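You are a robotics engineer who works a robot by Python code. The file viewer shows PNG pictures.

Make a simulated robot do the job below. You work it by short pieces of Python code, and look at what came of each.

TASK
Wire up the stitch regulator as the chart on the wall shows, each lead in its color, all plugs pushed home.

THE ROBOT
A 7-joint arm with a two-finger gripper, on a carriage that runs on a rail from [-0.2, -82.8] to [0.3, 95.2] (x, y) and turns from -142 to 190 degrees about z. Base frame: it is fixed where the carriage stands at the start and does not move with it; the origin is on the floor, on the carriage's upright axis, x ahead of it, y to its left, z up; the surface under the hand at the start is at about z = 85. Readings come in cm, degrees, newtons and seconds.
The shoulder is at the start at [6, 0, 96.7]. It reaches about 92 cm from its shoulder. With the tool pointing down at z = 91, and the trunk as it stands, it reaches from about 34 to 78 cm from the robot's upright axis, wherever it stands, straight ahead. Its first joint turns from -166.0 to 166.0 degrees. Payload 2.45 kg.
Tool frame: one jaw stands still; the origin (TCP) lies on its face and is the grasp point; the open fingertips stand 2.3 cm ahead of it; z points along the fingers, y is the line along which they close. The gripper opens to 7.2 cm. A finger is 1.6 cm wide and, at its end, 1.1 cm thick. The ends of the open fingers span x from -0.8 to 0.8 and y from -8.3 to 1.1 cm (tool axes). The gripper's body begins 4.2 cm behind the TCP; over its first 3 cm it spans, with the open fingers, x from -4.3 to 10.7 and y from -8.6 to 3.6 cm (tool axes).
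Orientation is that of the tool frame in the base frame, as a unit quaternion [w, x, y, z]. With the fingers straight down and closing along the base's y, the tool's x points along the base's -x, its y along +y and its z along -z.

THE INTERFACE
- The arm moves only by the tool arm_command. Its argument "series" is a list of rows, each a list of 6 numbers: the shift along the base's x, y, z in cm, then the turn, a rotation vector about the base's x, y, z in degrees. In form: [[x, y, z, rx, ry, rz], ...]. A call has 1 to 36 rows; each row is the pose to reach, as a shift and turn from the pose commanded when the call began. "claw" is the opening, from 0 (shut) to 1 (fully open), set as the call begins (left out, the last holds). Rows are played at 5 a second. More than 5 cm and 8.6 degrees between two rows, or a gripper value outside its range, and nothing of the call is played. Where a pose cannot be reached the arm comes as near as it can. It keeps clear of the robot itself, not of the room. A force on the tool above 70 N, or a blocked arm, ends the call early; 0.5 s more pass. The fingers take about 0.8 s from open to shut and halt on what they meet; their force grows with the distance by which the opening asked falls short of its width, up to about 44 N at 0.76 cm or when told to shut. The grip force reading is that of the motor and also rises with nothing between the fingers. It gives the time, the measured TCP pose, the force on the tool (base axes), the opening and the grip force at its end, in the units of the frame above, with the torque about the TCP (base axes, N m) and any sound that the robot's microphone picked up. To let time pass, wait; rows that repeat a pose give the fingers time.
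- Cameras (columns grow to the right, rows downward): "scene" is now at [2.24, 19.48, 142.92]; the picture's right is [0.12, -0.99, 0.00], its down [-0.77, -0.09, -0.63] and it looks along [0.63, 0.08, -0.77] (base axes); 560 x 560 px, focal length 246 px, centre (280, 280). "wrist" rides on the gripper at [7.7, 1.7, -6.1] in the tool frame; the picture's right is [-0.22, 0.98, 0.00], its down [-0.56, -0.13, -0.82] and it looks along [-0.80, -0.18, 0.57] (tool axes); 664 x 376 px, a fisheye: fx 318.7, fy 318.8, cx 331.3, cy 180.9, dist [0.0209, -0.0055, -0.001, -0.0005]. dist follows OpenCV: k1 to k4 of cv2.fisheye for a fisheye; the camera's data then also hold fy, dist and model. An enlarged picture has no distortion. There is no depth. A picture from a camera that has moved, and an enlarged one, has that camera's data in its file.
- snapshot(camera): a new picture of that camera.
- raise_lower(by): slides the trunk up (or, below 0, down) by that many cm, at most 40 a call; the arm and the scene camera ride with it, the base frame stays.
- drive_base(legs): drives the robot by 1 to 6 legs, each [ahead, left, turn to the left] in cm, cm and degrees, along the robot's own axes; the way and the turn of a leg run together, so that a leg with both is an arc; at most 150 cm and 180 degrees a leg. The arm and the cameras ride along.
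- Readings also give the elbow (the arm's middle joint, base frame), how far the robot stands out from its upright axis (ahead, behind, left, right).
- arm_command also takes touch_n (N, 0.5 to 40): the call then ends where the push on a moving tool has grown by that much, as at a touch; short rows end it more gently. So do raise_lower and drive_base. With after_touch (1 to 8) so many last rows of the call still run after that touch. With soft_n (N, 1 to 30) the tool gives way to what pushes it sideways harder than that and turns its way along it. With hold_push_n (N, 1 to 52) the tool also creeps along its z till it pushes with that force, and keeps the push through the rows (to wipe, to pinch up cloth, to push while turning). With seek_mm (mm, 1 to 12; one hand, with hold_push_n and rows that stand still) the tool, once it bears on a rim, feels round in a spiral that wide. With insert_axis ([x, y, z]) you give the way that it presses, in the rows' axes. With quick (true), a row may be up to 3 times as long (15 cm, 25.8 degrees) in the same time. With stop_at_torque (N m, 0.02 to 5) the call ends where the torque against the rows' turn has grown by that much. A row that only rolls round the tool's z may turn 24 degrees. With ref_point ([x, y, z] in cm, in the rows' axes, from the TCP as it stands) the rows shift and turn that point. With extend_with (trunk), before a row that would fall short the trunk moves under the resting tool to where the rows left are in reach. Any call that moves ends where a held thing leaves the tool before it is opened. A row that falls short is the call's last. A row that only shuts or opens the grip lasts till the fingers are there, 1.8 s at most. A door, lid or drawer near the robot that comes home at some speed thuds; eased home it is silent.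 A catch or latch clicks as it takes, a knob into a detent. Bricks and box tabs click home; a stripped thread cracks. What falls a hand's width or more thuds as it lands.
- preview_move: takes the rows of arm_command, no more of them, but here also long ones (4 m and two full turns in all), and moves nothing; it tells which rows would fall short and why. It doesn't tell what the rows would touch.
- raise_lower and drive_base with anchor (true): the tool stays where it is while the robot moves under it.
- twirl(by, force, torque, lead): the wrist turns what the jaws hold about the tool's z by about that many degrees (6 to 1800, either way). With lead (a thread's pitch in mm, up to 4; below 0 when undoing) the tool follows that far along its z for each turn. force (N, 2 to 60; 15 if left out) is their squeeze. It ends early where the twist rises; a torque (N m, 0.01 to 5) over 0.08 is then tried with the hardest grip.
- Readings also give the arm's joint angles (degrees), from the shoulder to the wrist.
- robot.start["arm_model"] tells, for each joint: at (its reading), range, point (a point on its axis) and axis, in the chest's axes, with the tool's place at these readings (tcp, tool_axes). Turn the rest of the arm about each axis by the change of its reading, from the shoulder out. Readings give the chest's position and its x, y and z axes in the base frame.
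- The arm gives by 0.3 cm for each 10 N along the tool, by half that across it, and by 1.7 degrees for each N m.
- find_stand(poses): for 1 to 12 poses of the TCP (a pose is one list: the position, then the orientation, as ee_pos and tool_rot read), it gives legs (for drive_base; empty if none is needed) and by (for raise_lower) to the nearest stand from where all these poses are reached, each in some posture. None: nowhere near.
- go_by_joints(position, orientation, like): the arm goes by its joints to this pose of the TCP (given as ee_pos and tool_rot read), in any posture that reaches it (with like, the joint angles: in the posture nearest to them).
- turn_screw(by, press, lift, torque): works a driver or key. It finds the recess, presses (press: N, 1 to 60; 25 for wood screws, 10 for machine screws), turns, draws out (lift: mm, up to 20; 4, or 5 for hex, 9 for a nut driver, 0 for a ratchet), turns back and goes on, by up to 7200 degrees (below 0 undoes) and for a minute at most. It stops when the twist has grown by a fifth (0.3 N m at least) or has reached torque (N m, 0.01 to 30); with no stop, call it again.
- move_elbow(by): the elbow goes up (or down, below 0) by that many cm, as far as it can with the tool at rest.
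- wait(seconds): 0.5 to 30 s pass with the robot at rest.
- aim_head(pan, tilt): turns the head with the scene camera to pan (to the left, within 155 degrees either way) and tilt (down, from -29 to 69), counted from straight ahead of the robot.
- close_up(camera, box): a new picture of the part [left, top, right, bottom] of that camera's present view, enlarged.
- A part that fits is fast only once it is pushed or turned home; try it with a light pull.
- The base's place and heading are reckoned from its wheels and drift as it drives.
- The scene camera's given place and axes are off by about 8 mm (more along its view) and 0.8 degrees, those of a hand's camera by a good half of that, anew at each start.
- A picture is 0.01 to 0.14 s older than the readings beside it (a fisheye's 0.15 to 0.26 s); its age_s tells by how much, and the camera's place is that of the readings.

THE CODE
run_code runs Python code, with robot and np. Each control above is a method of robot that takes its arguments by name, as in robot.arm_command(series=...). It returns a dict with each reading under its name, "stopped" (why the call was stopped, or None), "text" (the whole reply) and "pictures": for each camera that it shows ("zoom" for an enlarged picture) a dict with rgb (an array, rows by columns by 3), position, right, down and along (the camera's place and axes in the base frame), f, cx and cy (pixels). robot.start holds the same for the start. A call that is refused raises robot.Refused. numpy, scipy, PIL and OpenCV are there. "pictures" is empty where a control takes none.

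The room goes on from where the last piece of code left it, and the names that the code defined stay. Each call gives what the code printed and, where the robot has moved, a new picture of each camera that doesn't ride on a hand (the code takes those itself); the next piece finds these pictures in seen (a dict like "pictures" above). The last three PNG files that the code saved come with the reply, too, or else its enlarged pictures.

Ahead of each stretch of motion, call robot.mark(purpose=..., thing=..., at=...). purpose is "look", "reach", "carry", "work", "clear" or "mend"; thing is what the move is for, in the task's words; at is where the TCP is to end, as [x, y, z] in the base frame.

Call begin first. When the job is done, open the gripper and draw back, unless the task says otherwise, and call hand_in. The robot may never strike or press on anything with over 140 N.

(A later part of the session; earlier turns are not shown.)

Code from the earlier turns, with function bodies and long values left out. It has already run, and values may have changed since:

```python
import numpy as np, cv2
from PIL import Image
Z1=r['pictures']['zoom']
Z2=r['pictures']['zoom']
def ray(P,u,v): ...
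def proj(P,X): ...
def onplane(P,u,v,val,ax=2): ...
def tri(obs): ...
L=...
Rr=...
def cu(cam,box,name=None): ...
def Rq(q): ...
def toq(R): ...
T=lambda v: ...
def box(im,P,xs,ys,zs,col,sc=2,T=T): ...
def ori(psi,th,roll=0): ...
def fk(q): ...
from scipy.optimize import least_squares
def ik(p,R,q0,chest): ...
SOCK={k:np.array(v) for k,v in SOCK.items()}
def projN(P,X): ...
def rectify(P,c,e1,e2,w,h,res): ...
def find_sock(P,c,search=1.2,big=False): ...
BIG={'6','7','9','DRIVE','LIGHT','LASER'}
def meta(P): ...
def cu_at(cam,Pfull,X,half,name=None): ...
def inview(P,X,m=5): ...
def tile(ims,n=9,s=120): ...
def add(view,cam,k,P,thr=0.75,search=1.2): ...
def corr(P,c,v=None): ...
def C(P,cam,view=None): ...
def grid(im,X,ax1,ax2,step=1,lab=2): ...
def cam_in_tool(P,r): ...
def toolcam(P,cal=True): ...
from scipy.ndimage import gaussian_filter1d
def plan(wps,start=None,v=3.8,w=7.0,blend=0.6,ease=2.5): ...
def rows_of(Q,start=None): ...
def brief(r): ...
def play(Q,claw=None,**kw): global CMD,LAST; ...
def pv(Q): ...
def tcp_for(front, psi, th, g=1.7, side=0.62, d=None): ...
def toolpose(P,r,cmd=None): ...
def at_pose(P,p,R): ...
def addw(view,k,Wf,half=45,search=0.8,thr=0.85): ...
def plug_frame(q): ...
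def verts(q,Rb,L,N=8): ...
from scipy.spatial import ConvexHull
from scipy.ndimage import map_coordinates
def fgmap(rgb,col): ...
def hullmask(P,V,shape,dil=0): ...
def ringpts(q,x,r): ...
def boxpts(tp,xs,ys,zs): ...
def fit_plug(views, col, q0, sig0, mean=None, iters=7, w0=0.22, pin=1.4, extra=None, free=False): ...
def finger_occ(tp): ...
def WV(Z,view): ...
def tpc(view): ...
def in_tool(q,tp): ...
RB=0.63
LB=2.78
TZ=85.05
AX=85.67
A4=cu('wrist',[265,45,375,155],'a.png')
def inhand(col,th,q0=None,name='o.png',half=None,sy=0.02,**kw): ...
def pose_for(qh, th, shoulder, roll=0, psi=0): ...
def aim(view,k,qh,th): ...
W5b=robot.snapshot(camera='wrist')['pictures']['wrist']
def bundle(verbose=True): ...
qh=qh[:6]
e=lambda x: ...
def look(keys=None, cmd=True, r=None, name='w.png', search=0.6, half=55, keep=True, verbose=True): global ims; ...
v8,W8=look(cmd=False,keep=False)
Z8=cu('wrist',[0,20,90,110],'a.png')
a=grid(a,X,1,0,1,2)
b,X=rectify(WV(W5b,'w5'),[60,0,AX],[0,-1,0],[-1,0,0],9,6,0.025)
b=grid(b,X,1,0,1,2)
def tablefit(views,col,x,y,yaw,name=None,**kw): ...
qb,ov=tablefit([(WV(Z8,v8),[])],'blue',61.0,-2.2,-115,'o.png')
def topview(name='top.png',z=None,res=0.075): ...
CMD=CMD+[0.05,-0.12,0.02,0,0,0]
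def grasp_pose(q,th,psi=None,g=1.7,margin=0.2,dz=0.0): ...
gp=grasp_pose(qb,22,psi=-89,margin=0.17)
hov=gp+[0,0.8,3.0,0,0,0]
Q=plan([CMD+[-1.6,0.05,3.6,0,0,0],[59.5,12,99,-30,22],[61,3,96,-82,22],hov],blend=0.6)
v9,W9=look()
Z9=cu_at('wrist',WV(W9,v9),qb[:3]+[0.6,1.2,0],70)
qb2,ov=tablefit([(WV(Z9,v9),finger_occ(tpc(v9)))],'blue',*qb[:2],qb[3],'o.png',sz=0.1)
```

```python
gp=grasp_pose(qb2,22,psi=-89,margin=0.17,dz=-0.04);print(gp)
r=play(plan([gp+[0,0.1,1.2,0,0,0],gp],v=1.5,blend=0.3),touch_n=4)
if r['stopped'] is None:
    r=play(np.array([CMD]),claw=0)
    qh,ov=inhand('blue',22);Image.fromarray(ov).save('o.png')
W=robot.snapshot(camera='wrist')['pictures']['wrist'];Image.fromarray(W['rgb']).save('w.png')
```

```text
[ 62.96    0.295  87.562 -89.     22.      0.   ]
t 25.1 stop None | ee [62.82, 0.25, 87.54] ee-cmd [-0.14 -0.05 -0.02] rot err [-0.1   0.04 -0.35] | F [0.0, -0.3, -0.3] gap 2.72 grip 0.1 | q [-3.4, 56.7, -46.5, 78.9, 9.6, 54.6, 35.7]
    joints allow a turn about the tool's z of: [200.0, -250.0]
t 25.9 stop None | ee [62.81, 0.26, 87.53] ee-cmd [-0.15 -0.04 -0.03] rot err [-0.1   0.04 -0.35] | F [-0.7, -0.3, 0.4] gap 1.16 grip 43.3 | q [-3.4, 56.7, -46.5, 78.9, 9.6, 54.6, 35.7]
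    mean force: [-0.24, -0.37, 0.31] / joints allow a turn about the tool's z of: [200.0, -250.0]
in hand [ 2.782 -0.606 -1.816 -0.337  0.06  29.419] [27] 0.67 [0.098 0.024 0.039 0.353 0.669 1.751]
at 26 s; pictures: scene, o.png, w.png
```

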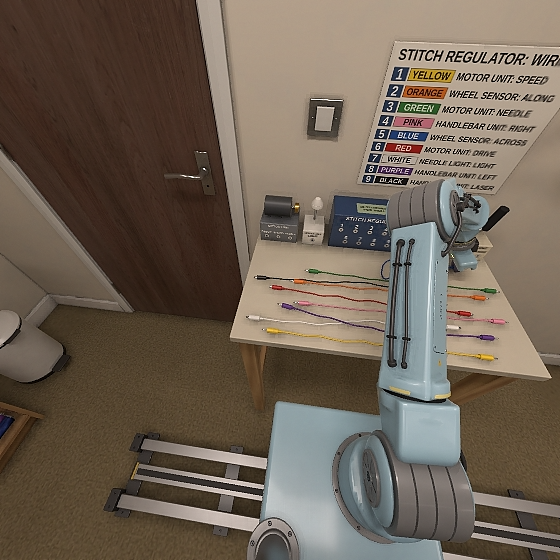

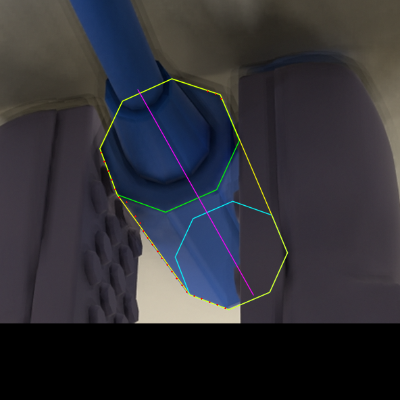

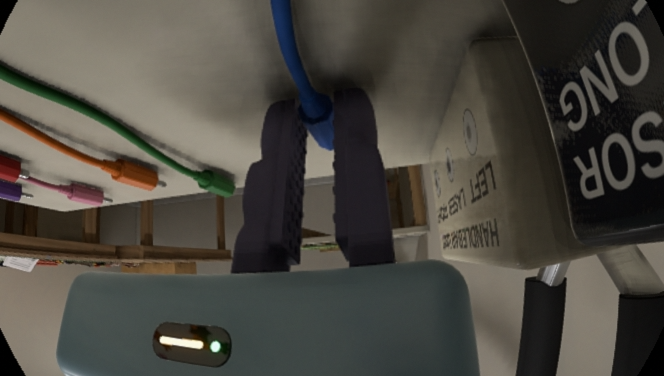

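```python
BIAS=np.array([0,0,-0.05,0,0,0])
qh[3]=0;qh[4]=0;qh=qh+BIAS
pre=pose_for(qh,22,SOCK['ACROSS']-[2.6,0,0]);print(pre)
Q=plan([CMD+[-1.2,0,2.0,3,0,0],[59.3,5,90.5,-45,22],pre+[-1.5,-0.8,0.3,-5,0,0],pre],blend=0.6)
robot.mark(purpose='carry', thing='blue lead, plug to wheel sensor ACROSS', at=[float(t) for t in pre[:3]])
r=play(Q)
v,W=look()
qh2,ov=inhand('blue',22,qh-BIAS,keep=True);Image.fromarray(ov).save('o.png')
d,ax,sh=aim(v,'ACROSS',qh,22.0)
topview();
```

```text
[61.982 11.687 89.04   0.    22.     0.   ]
t 29.6 stop None | ee [61.88, 11.66, 88.83] ee-cmd [-0.1  -0.03 -0.21] rot err [-0.07 -0.15 -0.25] | F [0.8, -0.2, 0.0] gap 1.16 grip 43.7 | q [22.0, 36.7, 3.6, 100.6, 6.8, 25.9, -37.5]
    joints allow a turn about the tool's z of: [270.0, -190.0]
w10 ['8', '9', 'LEFT', 'LASER', 'RIGHT'] off [ 0.    0.03  0.01  0.03  0.12 -0.04] max res 0.7
in hand [ 2.873 -0.594 -1.843 -0.093  1.003 31.17 ] [26] 0.78 [0.098 0.024 0.039 0.335 0.693 2.059]
shoulder [64.776 11.225 87.034] axis deg y,z [-0.144  0.06 ] socket - tip [ 1.188 -0.14   0.139] | tool-cmd [ 0.012  0.151 -0.144]
at 30 s; pictures: scene, w.png, o.png, top.png
```

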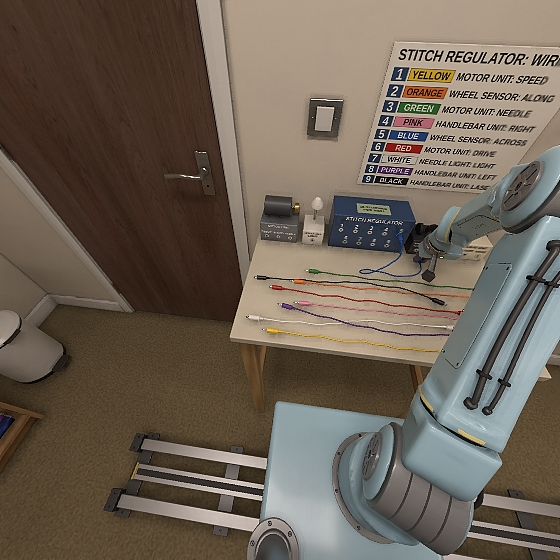

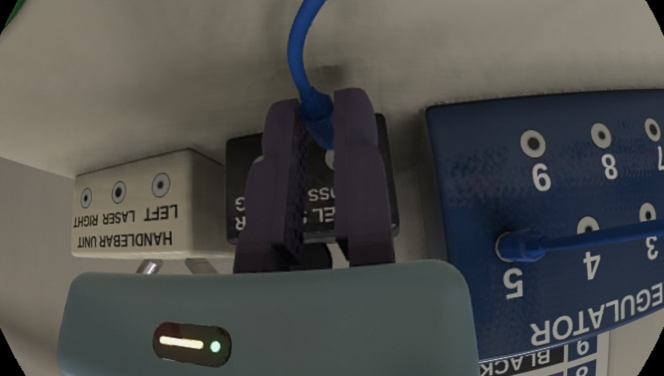

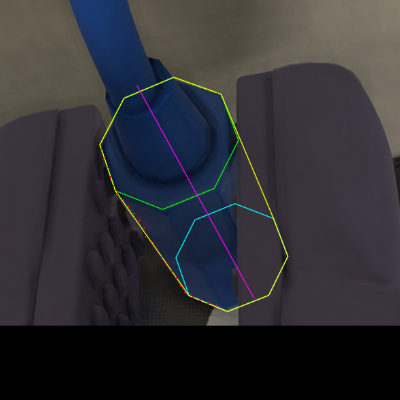

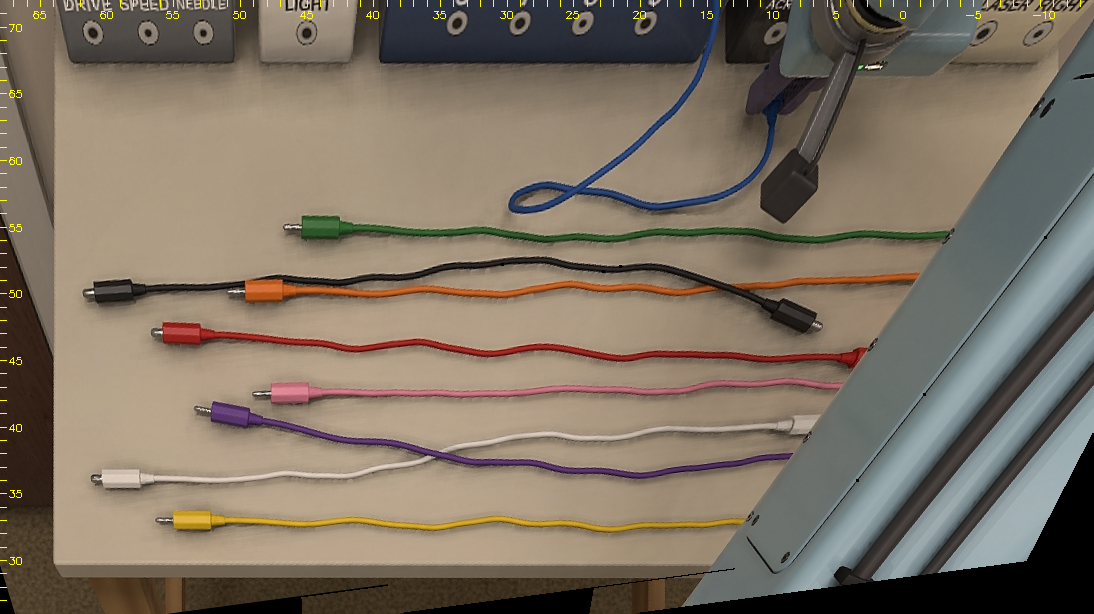

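```python
def sync(r):
    global CMD
    CMD=np.r_[np.array(r['ee_pos'])[0],CMD[1:]]
def insert(k,qh,th,d,label,over=0.5):
    global CMD
    pin=0.95 if k in BIG else 1.4
    c0=CMD.copy();e=lambda x,f=1:c0+[x,d[1]*f,d[2]*f,0,0,0]
    robot.mark(purpose='work', thing=label, at=[float(t) for t in e(d[0]+pin)[:3]])
    xs=[e(d[0]*.3,.7),e(d[0]*.65)]+[e(d[0]+x) for x in (-.1,.2,.5,.75)]
    r=play(np.array(xs),touch_n=11)
    if r['stopped']:
        sync(r);return False
    r=play(np.array([e(d[0]+x) for x in np.linspace(.75,pin+over,5)[1:]]),touch_n=20)
    if r['stopped']: CMD[0]=r['ee_pos'][0]+0.025*-r['wrist_force'][0]
    snap='snap' in r['text'] or 'click' in r['text']
    if not snap: return False
    back=0.0255*-r['wrist_force'][0]+0.12
    r=play(np.array([CMD+[-back*.6,0,0,0,0,0],CMD+[-back,0,0,0,0,0]]))
    return True
ok=insert('ACROSS',qh,22,d,'blue plug into wheel sensor ACROSS');print(ok)
v,W=look(cmd=False,keep=False)
d_,ax,sh=aim(v,'ACROSS',qh,22.0)
cu('wrist',[265,45,375,155],'a.png');
```

```text
t 31.1 stop None | ee [63.66, 11.64, 89.0] ee-cmd [-0.26  0.09 -0.18] rot err [ 0.13  0.1  -0.09] | F [-4.5, 1.7, 0.0] gap 1.15 grip 43.8 | q [20.7, 38.6, 2.6, 96.4, 5.5, 28.9, -37.1]
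    joints allow a turn about the tool's z of: [270.0, -180.0]
t 32.2 stop None | ee [64.4, 11.65, 89.19] ee-cmd [-0.67  0.1   0.01] rot err [ 0.18  0.55 -0.32] | F [-18.5, 2.6, 1.3] gap 1.15 grip 43.5 | q [19.9, 39.5, 1.9, 94.3, 4.8, 30.7, -36.7]
    joints allow a turn about the tool's z of: [270.0, -180.0] / heard: snap
t 32.8 stop None | ee [64.38, 11.64, 89.16] ee-cmd [-0.1   0.09 -0.02] rot err [ 0.02  0.32 -0.11] | F [-3.8, 1.7, 0.7] gap 1.15 grip 43.8 | q [20.3, 39.2, 2.3, 94.9, 5.1, 29.8, -36.9]
    joints allow a turn about the tool's z of: [270.0, -180.0]
True
w11 ['8', '9', 'ALONG', 'LEFT', 'LASER', 'RIGHT'] off [ 0.02  0.04 -0.08  0.03  0.11 -0.06] max res 0.7
shoulder [67.266 11.07  87.219] axis deg y,z [-0.18  -0.268] socket - tip [-1.302  0.016 -0.038] | tool-cmd [ 0.016  0.135 -0.081]
at 33 s; pictures: scene, w.png, a.png
```

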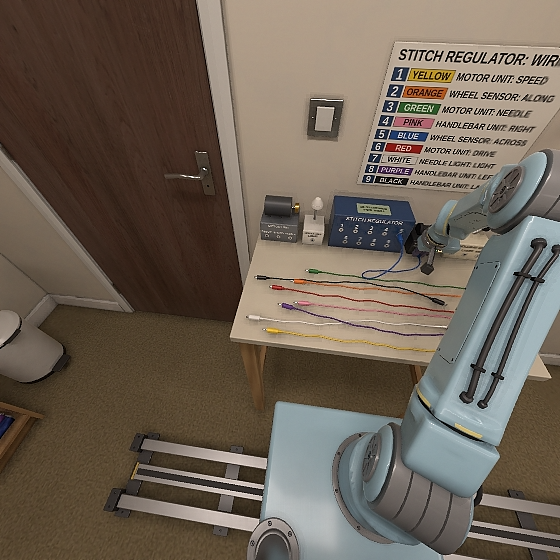

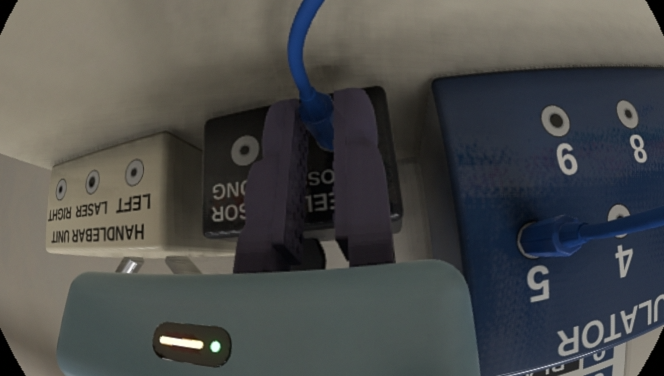

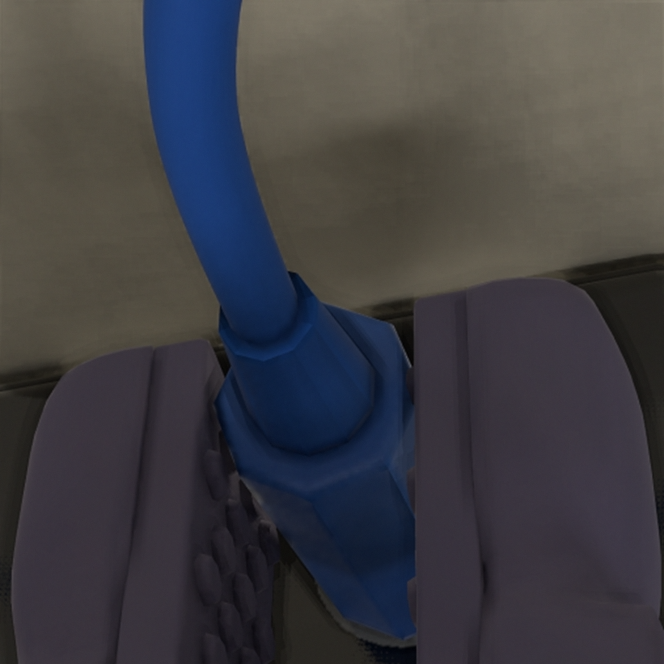

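```python
def s0fit(col,side):
    Zs,pts=(Z1,L[col]) if side=='L' else (Z2,Rr[col])
    P=C(Zs,'scene','s0');a,b=[onplane(P,*pts[i],AX) for i in(1,2)];t=onplane(P,*pts[0],AX)
    yaw=np.degrees(np.arctan2(*(t-b)[1::-1]));c=(a+b)/2+[0.13,0.06,0]
    return np.r_[c[:2]+LB/2*np.array([np.cos(np.radians(yaw)),np.sin(np.radians(yaw))]),AX,yaw,0,22]
PL={(c,s):s0fit(c,s) for c in L for s in 'LR'}
for k in PL: print(k,PL[k][[0,1,3]].round(1))
def hover_of(gp,h=3.0,back=0.8):
    return gp+[-back*np.cos(np.radians(gp[3])),-back*np.sin(np.radians(gp[3])),h,0,0,0]
def release(label,claw=0.29):
    robot.mark(purpose='clear', thing=label, at=[float(t) for t in CMD[:3]+[0,0.1,0]])
    return play(np.array([CMD+[0,0.06,0,0,0,0],CMD+[0,0.12,0,0,0,0]]),claw=claw)
def see_plug(col,q,sz=0.1,**kw):
    v,W=look()
    a=np.array([np.cos(np.radians(q[3])),np.sin(np.radians(q[3])),0])
    Z=cu_at('wrist',WV(W,v),q[:3]-1.4*a,70)
    q2,ov=tablefit([(WV(Z,v),finger_occ(tpc(v)))],col,*q[:2],q[3],'o.png',sz=sz,**kw)
    off=tpc(v)[0]-CMD[:3];print('tool-cmd',off)
    return q2,off,v,W,Z
q=PL['green','R'];gp=grasp_pose(q,22);hov=hover_of(gp)
release('blue plug in ACROSS')
robot.mark(purpose='reach', thing='green lead, right plug', at=[float(t) for t in gp[:3]])
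r=play(plan([CMD+[-1.8,0.05,4.0,0,0,0],[57,3,94.5,-50,22],hov],blend=0.7))
q2,off,v,W,Z=see_plug('green',q)
```

```text
('blue', 'L') [58.3 54.7 96.6]
('blue', 'R') [ 63.4   0.6 -85. ]
('green', 'L') [54.6 45.4 92.1]
('green', 'R') [ 54.1  -9.  -88.7]
('black', 'L') [50.  60.8 93.5]
('black', 'R') [  47.7    7.5 -111.6]
('orange', 'L') [50.  49.8 92.2]
('orange', 'R') [ 51.1  -4.8 -88.5]
('red', 'L') [46.9 55.8 89.2]
('red', 'R') [ 45.    1.4 -90.2]
('pink', 'L') [42.3 47.8 93. ]
('pink', 'R') [ 43.6  -6.6 -88.8]
('purple', 'L') [41.  52.2 83.4]
('purple', 'R') [ 38.2  -1.8 -88.2]
('white', 'L') [36.1 60.3 91.7]
('white', 'R') [ 40.1   6.2 -86.9]
('yellow', 'L') [32.9 55.1 90.4]
('yellow', 'R') [ 32.7   0.6 -89.6]
t 33.6 stop None | ee [64.4, 11.7, 89.2] ee-cmd [-0.08  0.03  0.02] rot err [ 0.02  0.32 -0.11] | F [-0.5, 1.0, -0.9] gap 2.01 grip 0.0 | q [20.3, 39.2, 2.4, 94.9, 5.1, 29.9, -36.9]
    joints allow a turn about the tool's z of: [270.0, -180.0]
t 37.1 stop None | ee [55.0, -5.69, 90.46] ee-cmd [ 0.11 -0.   -0.14] rot err [ 0.   -0.12 -0.18] | F [-0.2, 0.5, 0.7] gap 2.01 grip 0.0 | q [3.4, 47.4, -43.6, 90.2, 8.0, 46.0, 29.9]
    joints allow a turn about the tool's z of: [230.0, -250.0]
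green on table [ 53.89  -9.17  85.66 -91.56  -0.04  24.11] [68] 0.48 [0.01 0.06 0.04 0.17 0.28 1.03]
tool-cmd [ 0.099 -0.009 -0.058]
at 37 s; pictures: scene, w.png, o.png
```

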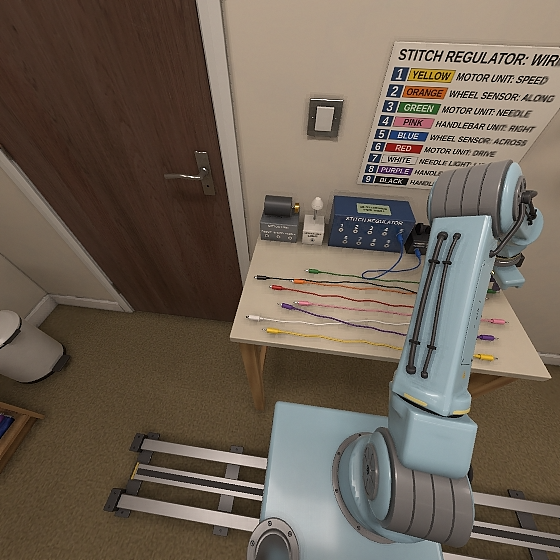

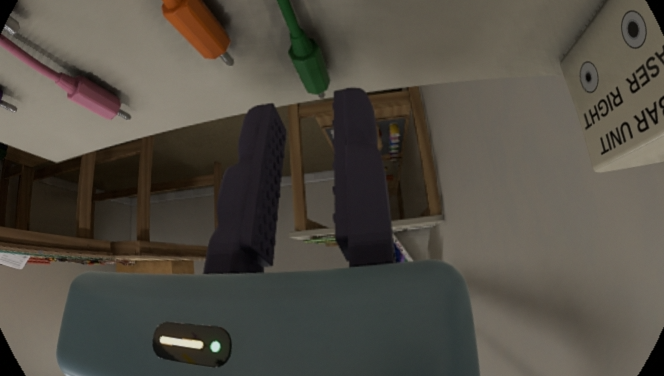

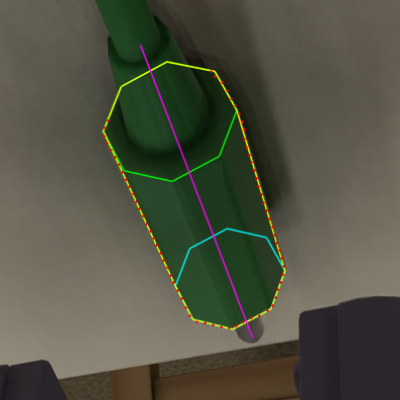

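```python
def grab(col,q2,off,th,psi=None,margin=0.2,g=1.7,dz=-0.04,claw=None):
    gp=grasp_pose(q2,th,psi=psi,margin=margin,g=g,dz=dz);gp[:3]-=off*[1,1,0.5]
    r=play(plan([hover_of(gp,1.5,0.15),gp],v=1.5,blend=0.3),touch_n=4,claw=claw)
    if r['stopped']: return None
    r=play(np.array([CMD]),claw=0)
    qh,ov=inhand(col,th);Image.fromarray(ov).save('o.png')
    return qh
qh=grab('green',q2,off,22)
```

```text
t 39.1 stop None | ee [54.63, -6.63, 87.37] ee-cmd [-0.06  0.08 -0.22] rot err [ 0.06 -0.1  -0.24] | F [-0.1, 0.0, -0.3] gap 2.01 grip 0.1 | q [4.9, 50.7, -43.0, 90.0, 10.3, 43.9, 32.1]
    joints allow a turn about the tool's z of: [220.0, -250.0]
t 39.9 stop None | ee [54.63, -6.63, 87.36] ee-cmd [-0.06  0.08 -0.23] rot err [ 0.08 -0.25 -0.13] | F [-0.9, 0.5, -0.9] gap 1.12 grip 43.5 | q [4.9, 50.7, -43.0, 89.9, 10.3, 43.9, 32.1]
    mean force: [0.15, 0.26, 0.22] / joints allow a turn about the tool's z of: [220.0, -250.0]
in hand [  2.081  -0.548  -1.754  -0.156  -1.868 -12.382] [28] 1.15 [0.077 0.017 0.031 0.321 0.621 1.936]
at 40 s; pictures: scene, o.png
```

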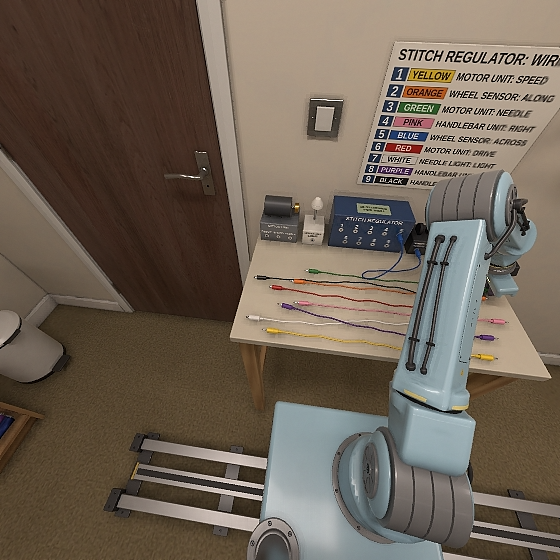

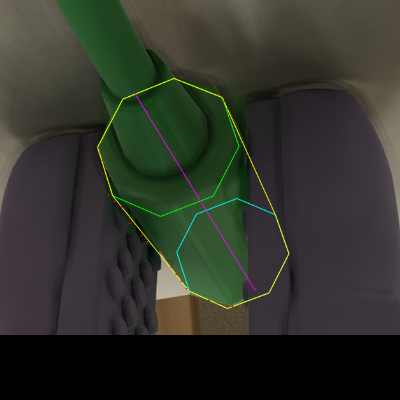

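```python
def inhand(col,th,q0=None,roll=22,g=1.7,sp=0.7,w0=0.15,Z=None,sx=0.15,quiet=False):
    Z=Z or cu('wrist',[265,45,375,155]);tp=(np.zeros(3),ori(0,th))
    t=np.radians(th);d=(2.3*np.cos(t)+0.8*np.sin(t)-0.5)/np.cos(t)
    m=np.r_[tp[1].apply([0,-0.59,d])+[g,0,0.11],0,0,roll] if q0 is None else np.array(q0[:6],float)
    best=None;P=C(at_pose(Z,*tp),'wrist')
    for dr,dz in ((0,0),(-10,0),(10,0),(0,.08),(0,-.08)):
        q,inf=fit_plug([(P,finger_occ(tp))],col,m+[0,0,dz,0,0,dr],[sx,.015,.2,.3,sp,15],mean=m,w0=w0)
        sc=inf['cost']/max(inf['n'][0],1)+0.02*(60-inf['n'][0])
        if best is None or sc<best[0]: best=(sc,q,inf)
    _,q,inf=best
    if not quiet: print('in hand',q[:6],inf['n'],round(inf['rms'],2),inf['sd'].round(2))
    global ZH;ZH=Z
    return q[:6],np.hstack([inf['ov'],cv2.resize(Z['rgb'],(400,400),interpolation=cv2.INTER_AREA),cv2.resize((np.dstack([fgmap(Z['rgb'],col)]*3)*255).astype(np.uint8),(400,400))])
qh,ov=inhand('green',22,roll=q2[5]);Image.fromarray(ov).save('o.png')
Image.fromarray(np.clip((ZH['rgb']/255.)**0.7*300,0,255).astype(np.uint8)).save('a.png')
```

```text
in hand [ 2.187 -0.581 -1.795 -0.06  -0.057 32.004] [28] 1.11 [0.06 0.01 0.03 0.23 0.46 1.62]
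at 40 s; pictures: o.png, a.png
```

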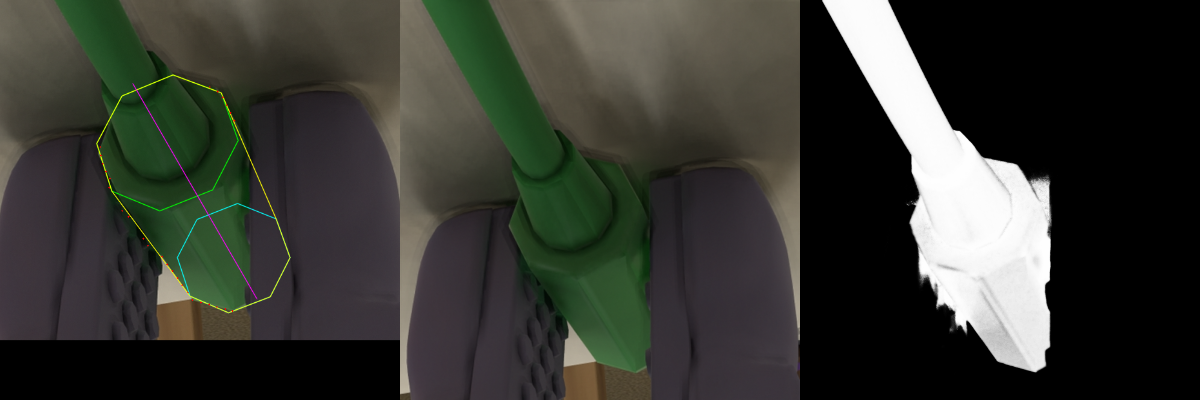

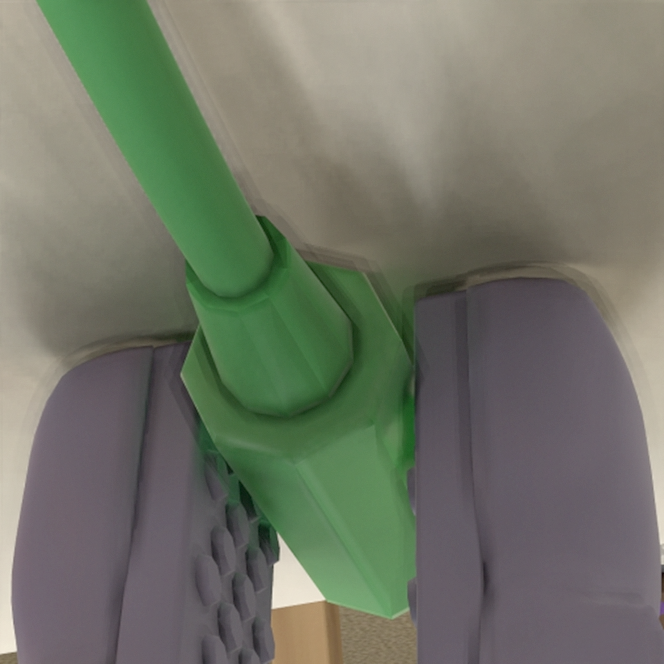

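```python
def corners(th,rear,front,Z=None,roll=22,sp=0.7,g=1.7,sx=0.3):
    Z=Z or ZH;tp=(np.zeros(3),ori(0,th));P=C(at_pose(Z,*tp),'wrist')
    t=np.radians(th);d=(2.3*np.cos(t)+0.8*np.sin(t)-0.5)/np.cos(t)
    m=np.r_[tp[1].apply([0,-0.59,d])+[g,0,0.11],0,0,roll];best=None
    def f(q):
        uv=projN(P,verts(q,RB,LB));o=[(q-m)/[sx,.02,.3,.4,sp,40]]
        for pts,sl in((front,uv[:8]),(rear,uv[8:])):
            for p in pts: o.append((sl[np.linalg.norm(sl-p,axis=1).argmin()]-p)/2.)
        return np.concatenate(o)
    for dr in(-15,0,15):
      for dz in(-.12,0,.12):
        s=least_squares(f,m+[0,0,dz,0,0,dr])
        if best is None or s.cost<best.cost:best=s
    print('corners',best.x,'res px',(best.fun[6:]*2).round(0));return best.x
qc=corners(22,[(362,271),(413,365),(181,374)],[(327,602),(393,618)])
print('blue 1:');corners(22,[(369,298),(412,370),(194,398)],[(338,614),(401,631)],Z=A4)
def refine(th,q0,Z=None,sp=0.7,sx=.2,iters=5,w0=9):
    # outline fit on sharp colour edges only
    Z=Z or ZH;tp=(np.zeros(3),ori(0,th));P=C(at_pose(Z,*tp),'wrist');q=np.array(q0[:6],float);m=q.copy();m[1]=-.59;m[3]=0;m[4]=0
    im=np.sqrt(Z['rgb'].astype(np.float32))*16
    for it in range(iters):
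        w=max(3,w0*.7**it);uv=projN(P,verts(q,RB,LB));H=ConvexHull(uv).vertices;cen=uv.mean(0)
        mk=hullmask(P,np.vstack([ringpts(q,-LB,.42),ringpts(q,-LB-1,.3),ringpts(q,-LB-3,.3)]),im.shape,5);mk[:,410:]=1
        S=[];sr=np.arange(-2*w,2*w+.1,.5)
        for a,b in zip(H,np.roll(H,-1)):
            e=uv[b]-uv[a];l=np.linalg.norm(e);nrm=np.array([e[1],-e[0]])/l
            if nrm@(uv[a]-cen)<0:nrm=-nrm
            k=max(1,int(l/14))
            for t in (np.arange(k)+.5)/k:
                c=uv[a]+t*e
                if not(4<c[0]<660 and 4<c[1]<660) or mk[int(c[1]),int(c[0])]:continue
                pts=c+sr[:,None,None]*nrm+np.arange(-5,6)[None,:,None]*e/l-.5
                cg=np.sqrt(sum(gaussian_filter1d(map_coordinates(im[...,ch],[pts[...,1],pts[...,0]],order=1,mode='nearest').mean(1),2,order=1)**2 for ch in range(3)))
                i=np.argmax(cg*np.exp(-.5*(sr/w)**2))
                if cg[i]>0.8:S.append((a,b,t,*(c+sr[i]*nrm),*nrm,min(cg[i]/4,1)))
        S=np.array(S)
        def f(x):
            uv=projN(P,verts(x,RB,LB));a=S[:,0].astype(int);b=S[:,1].astype(int);c=uv[a]+S[:,2:3]*(uv[b]-uv[a])
            return np.r_[(x-m)/[sx,.02,.3,.4,sp,30],((c-S[:,3:5])*S[:,5:7]).sum(1)/1.5*S[:,7]]
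        s=least_squares(f,q,loss='cauchy',f_scale=1.5);q=s.x
    ov=np.clip((Z['rgb']/255.)**0.7*300,0,255).astype(np.uint8);uv=projN(P,verts(q,RB,LB))
    for i in range(16): cv2.circle(ov,tuple(int(t) for t in uv[i]),3,(0,255,255) if i<8 else (255,255,0),1)
    for s_ in S: cv2.circle(ov,(int(s_[3]),int(s_[4])),1,(255,0,0),-1)
    return q,ov,float(s.cost),len(S),float(np.sum(S[:,7]*np.exp(-.5*(s.fun[6:]/S[:,7])**2)))
q,ov,c,n,sc=refine(22,qh);print(q,c,n,sc);Image.fromarray(ov).save('o.png')
q,ov,c,n,sc=refine(22,qc);print(q,c,n,sc)
```

```text
corners [ 2.039 -0.553 -1.746 -0.685 -1.751 26.791] res px [  1.  -2.  -2.   3.   8.  10.  -9. -12.  -0.   2.]
blue 1:
corners [ 2.429 -0.585 -1.793 -0.36  -0.907 24.357] res px [ 1.  0. -0.  1.  3.  2. -4. -3. -0.  0.]
[ 2.043 -0.574 -1.752 -1.05  -1.176 24.184] 3.872912483411873 33 31.736380683733316
[ 2.041 -0.574 -1.751 -1.05  -1.179 24.09 ] 3.551280771146365 33 31.77159255851604
at 40 s; pictures: o.png
```

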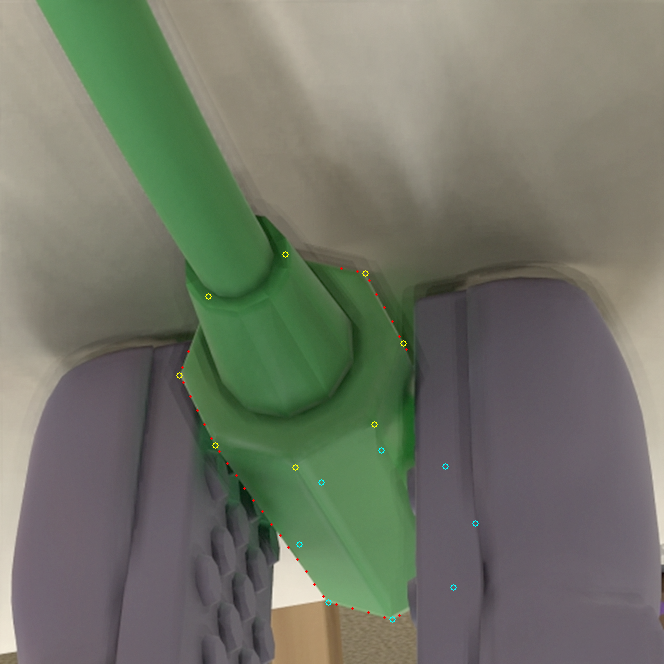

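```python
qh=np.array([2.1,-0.58,-1.765,-0.3,-0.5,24])+BIAS*0.8
pre=pose_for(qh,22,SOCK['3']-[2.7,0,0]);print(pre)
Q=plan([CMD+[0,0.5,4,0,0,0],[54,10,98,-50,22],[56.5,26,97,-5,22],pre+[-1.3,0,0.5,0,0,0],pre],blend=0.7)
robot.mark(purpose='carry', thing='green lead, plug to socket 3', at=[float(t) for t in pre[:3]])
r=play(Q)
v,W=look()
ZH=cu('wrist',[265,45,375,155]);q,ov,c,n,sc=refine(22,qh-BIAS*.8);print(q,c,n,sc);Image.fromarray(ov).save('o.png')
d,ax,sh=aim(v,'3',qh,22.0)
topview();
```

```text
[62.556 28.175 94.271  0.3   22.5    0.   ]
t 43.8 stop None | ee [62.54, 28.14, 94.12] ee-cmd [-0.02 -0.04 -0.15] rot err [-0.09  0.01 -0.43] | F [-0.2, -0.6, 0.2] gap 1.12 grip 43.5 | q [-4.6, 29.5, -7.7, 103.7, 3.2, 28.8, -17.5]
    joints allow a turn about the tool's z of: [260.0, -200.0]
w13 ['1', '2', '6', '7', '9', 'LIGHT'] off [ 0.01 -0.03 -0.16 -0.21  0.15  0.03] max res 0.6
[ 2.041 -0.568 -1.768 -1.06  -1.474 24.727] 4.899313735750564 33 29.622960718198847
shoulder [64.501 27.707 92.456] axis deg y,z [-0.453  0.043] socket - tip [ 1.473 -0.09   0.027] | tool-cmd [-0.17   0.118 -0.03 ]
at 44 s; pictures: scene, w.png, o.png, top.png
```

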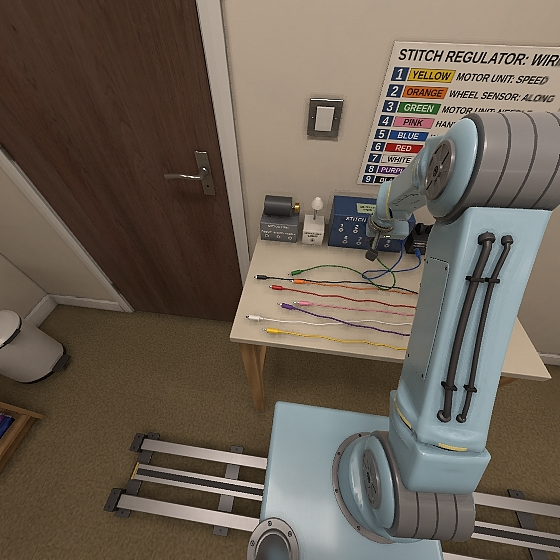

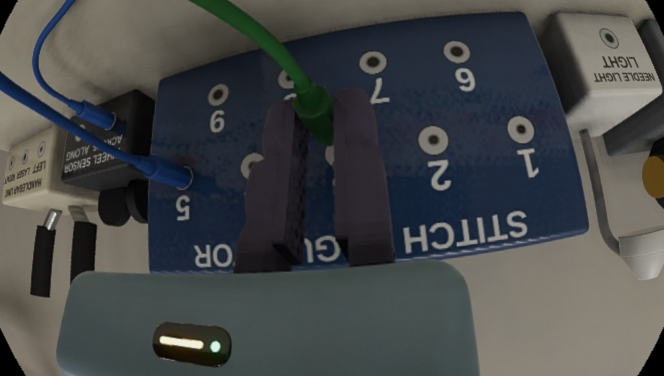

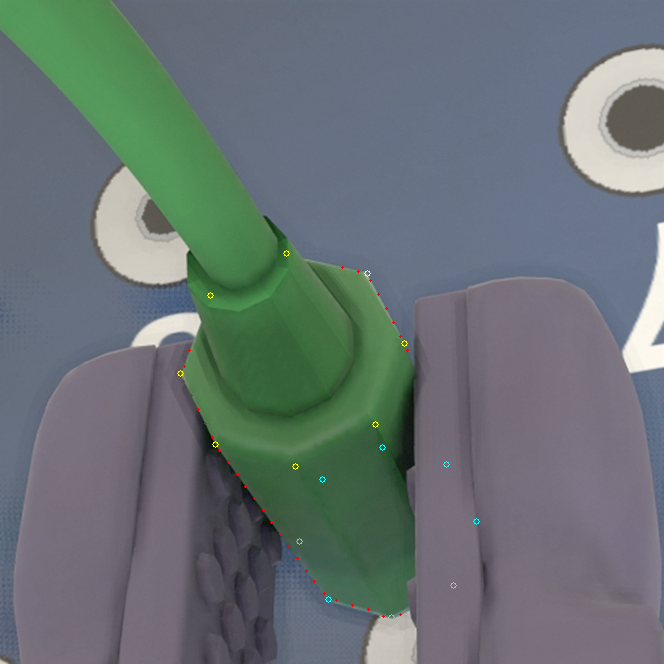

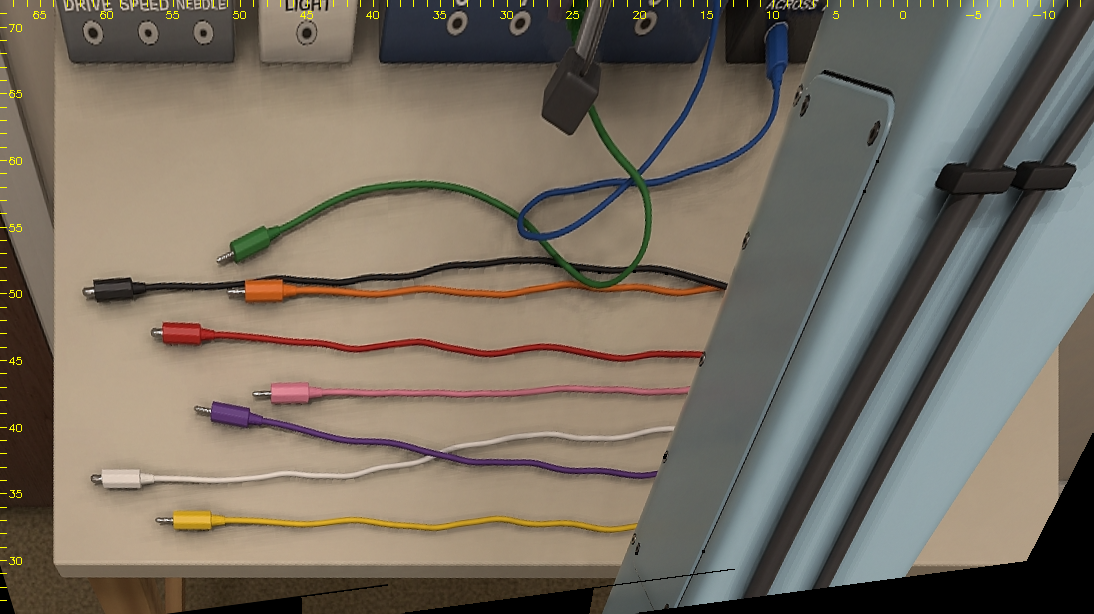

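```python
def insert(k,qh,th,d,label,over=0.5):
    global CMD
    pin=0.95 if k in BIG else 1.4
    c0=CMD.copy();e=lambda x,f=1:c0+[x,d[1]*f,d[2]*f,0,0,0]
    robot.mark(purpose='work', thing=label, at=[float(t) for t in e(d[0]+pin)[:3]])
    mid=pin*0.53
    xs=[e(d[0]*.3,.7),e(d[0]*.65)]+[e(d[0]+x) for x in (-.1,mid*.27,mid*.66,mid)]
    r=play(np.array(xs),touch_n=11)
    if r['stopped']:
        sync(r);return False
    r=play(np.array([e(d[0]+x) for x in np.linspace(mid,pin+over,5)[1:]]),touch_n=22)
    if r['stopped']: CMD[0]=r['ee_pos'][0]+0.025*-r['wrist_force'][0]
    snap='snap' in r['text'] or 'click' in r['text']
    if not snap: return False
    back=0.0255*-r['wrist_force'][0]+0.22
    r=play(np.array([CMD+[-back*.6,0,0,0,0,0],CMD+[-back,0,0,0,0,0]]))
    return True
ok=insert('3',qh,22,d,'green plug into socket 3');print(ok)
v,W=look(cmd=False,keep=False)
d_,ax,sh=aim(v,'3',qh,22.0)
Sc=topview()
Zs=C(cu_at('scene',Sc,[53.5,49.5,AX],46),'scene','s1')
qg,ov=tablefit([(Zs,[])],'green',52.9,50.4,118,'o.png',w0=0.5)
```

```text
t 45.4 stop None | ee [64.58, 28.1, 94.46] ee-cmd [-0.19  0.01  0.16] rot err [ 0.13  0.13 -0.39] | F [-6.8, 0.9, 2.3] gap 1.12 grip 43.9 | q [-4.4, 31.8, -7.8, 99.0, 2.3, 31.7, -17.9]
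    joints allow a turn about the tool's z of: [260.0, -200.0]
t 46.4 stop None | ee [65.12, 28.06, 94.37] ee-cmd [-0.81 -0.03  0.07] rot err [ 0.25  0.82 -0.37] | F [-22.3, 3.3, 0.5] gap 1.12 grip 43.8 | q [-4.4, 32.8, -7.9, 97.0, 1.7, 33.8, -18.2]
    joints allow a turn about the tool's z of: [250.0, -200.0] / heard: snap
t 47.1 stop None | ee [65.09, 28.05, 94.33] ee-cmd [-0.05 -0.04  0.03] rot err [ 0.2   0.02 -0.14] | F [1.9, 2.0, 0.5] gap 1.12 grip 44.4 | q [-4.2, 32.3, -7.7, 98.0, 2.2, 32.1, -18.2]
    joints allow a turn about the tool's z of: [250.0, -200.0]
True
w14 ['1', '2', '4', '6', '7', '9'] off [-0.12  0.26 -0.08  0.02  0.14  0.03] max res 0.8
shoulder [67.242 27.616 92.533] axis deg y,z [-0.297 -0.222] socket - tip [-1.267 -0.003 -0.043] | tool-cmd [-0.008  0.11   0.03 ]
green on table [ 52.87  50.62  85.67 116.59   0.    -8.35] [55] 0.08 [0.03 0.05 0.02 0.6  0.3  4.46]
at 47 s; pictures: scene, w.png, top.png, o.png
```

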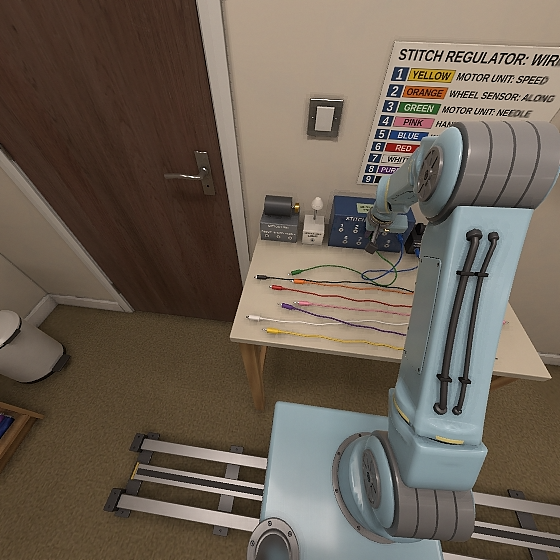

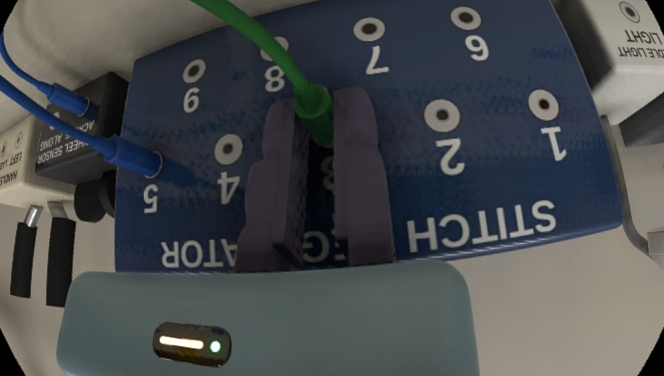

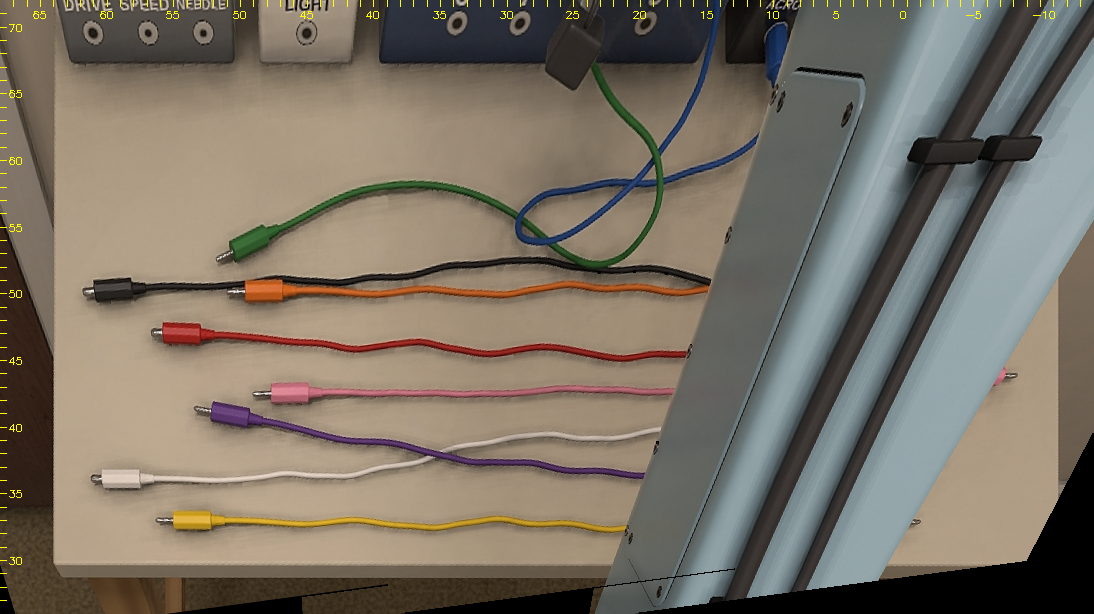

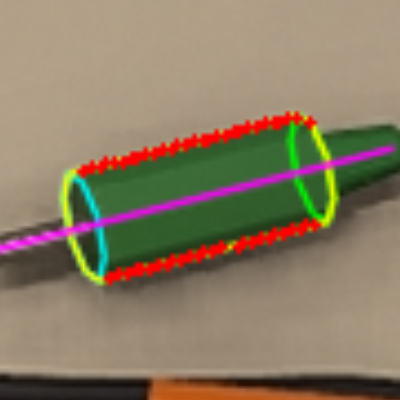

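```python
gp=grasp_pose(qg,22);hov=hover_of(gp)
release('green plug in socket 3')
robot.mark(purpose='reach', thing='green lead, other plug', at=[float(t) for t in gp[:3]])
Q=plan([CMD+[-1.8,0.05,4.0,0,0,0],[57,37,98.5,55,22],hov+[0.5,-1.2,2,-6,0,0],hov],blend=0.7);pv(Q)
r=play(Q)
q2,off,v,W,Z=see_plug('green',qg)
```

```text
t 47.9 stop None | ee [64.94, 28.15, 94.29] ee-cmd [-0.2  -0.06 -0.01] rot err [-0.02 -0.1  -0.19] | F [-0.5, 0.8, 0.6] gap 2.1 grip 0.0 | q [-4.2, 32.2, -7.5, 98.2, 2.3, 31.8, -18.2]
    joints allow a turn about the tool's z of: [250.0, -200.0]
20 rows; every row is in reach
t 52.2 stop None | ee [53.45, 47.41, 90.37] ee-cmd [-0.15  0.1  -0.23] rot err [-0.1   0.15 -0.09] | F [0.4, -0.7, -0.9] gap 2.1 grip 0.1 | q [9.8, 39.5, 34.4, 100.3, -14.4, 57.0, -113.7]
    joints allow a turn about the tool's z of: [360.0, -90.0]
w15 ['NEEDLE'] off [ 0.07 -0.16 -0.26  0.28 -0.08  0.12] max res 0.1
green on table [ 53.12  50.52  85.6  117.28  -0.29  22.73] [70] 0.58 [0.02 0.07 0.05 0.18 0.36 1.06]
tool-cmd [ 0.306 -0.048  0.052]
at 52 s; pictures: scene, w.png, o.png
```

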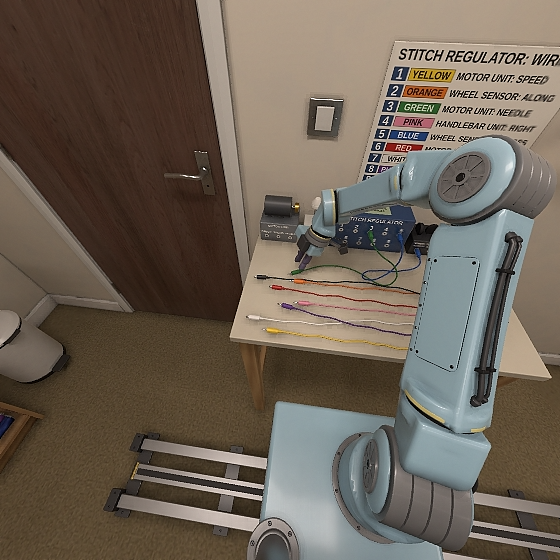

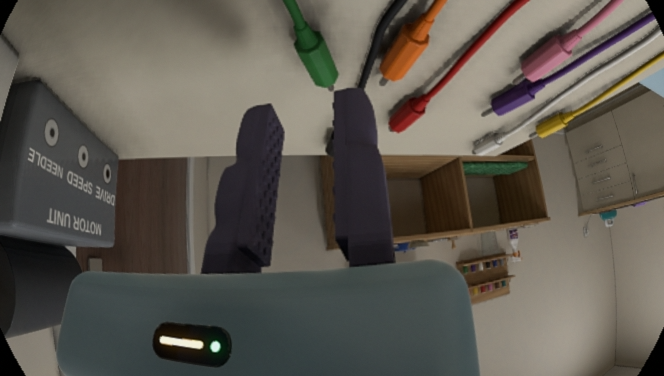

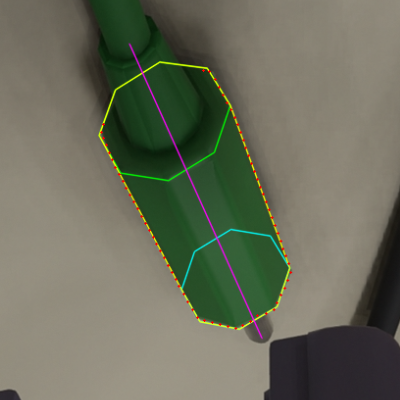

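```python
def measure(col,th,roll=22,g=1.7,m0=None,name='o.png'):
    global ZH
    ZH=cu('wrist',[265,45,375,155]);t=np.radians(th);d=(2.3*np.cos(t)+0.8*np.sin(t)-0.5)/np.cos(t)
    m=np.r_[ori(0,th).apply([0,-0.59,d])+[g,0,0.12],0,0,roll] if m0 is None else np.array(m0[:6],float)
    starts=[m+[dx,0,dz,0,0,dr] for dx in(-.25,0,.25) for dz in(-.08,0,.08) for dr in(-12,0,12)] if m0 is None else [m]
    if m0 is None and col not in('white',):
        try: starts.append(inhand(col,th,roll=roll,g=g,Z=ZH,quiet=True)[0])
        except Exception as ex: print('no colour fit')
    res=[]
    for s in starts:
        try: res.append(refine(th,s,sx=.3))
        except Exception: pass
    res.sort(key=lambda x:-(x[4]-x[2]*.5))
    q,ov,c,n,sc=res[0];q,ov,c,n,sc=refine(th,q,sx=.3,w0=5)
    print('in hand',q,'cost',round(c,1),'n',n,'good',round(sc,1));Image.fromarray(ov).save(name);return q
def grab(col,q2,off,th,psi=None,margin=0.2,g=1.7,dz=-0.02,claw=None):
    gp=grasp_pose(q2,th,psi=psi,margin=margin,g=g,dz=dz);gp[:3]-=off*[1,1,0.5]
    r=play(plan([hover_of(gp,1.5,0.15),gp],v=1.5,blend=0.3),touch_n=4,claw=claw)
    if r['stopped']: return None
    r=play(np.array([CMD]),claw=0)
    return measure(col,th,roll=q2[5],g=g)
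qh=grab('green',q2,off,22,psi=114.5)
```

```text
t 54.0 stop None | ee [53.27, 47.97, 87.58] ee-cmd [ 0.13 -0.03  0.02] rot err [-0.16  0.05 -0.11] | F [-0.3, -0.9, -0.6] gap 2.1 grip 0.1 | q [8.5, 41.7, 33.3, 102.5, -12.9, 50.7, -110.1]
    joints allow a turn about the tool's z of: [360.0, -90.0]
t 54.8 stop None | ee [53.27, 47.97, 87.6] ee-cmd [ 0.13 -0.03  0.04] rot err [-0.16  0.05 -0.11] | F [-0.3, -0.4, 0.2] gap 1.13 grip 43.8 | q [8.5, 41.7, 33.3, 102.5, -12.9, 50.7, -110.1]
    mean force: [-0.07, 0.0, 0.05] / joints allow a turn about the tool's z of: [360.0, -90.0]
in hand [ 2.42  -0.586 -1.833 -0.303 -0.489 21.119] cost 1.4 n 32 good 30.8
at 55 s; pictures: scene, o.png
```

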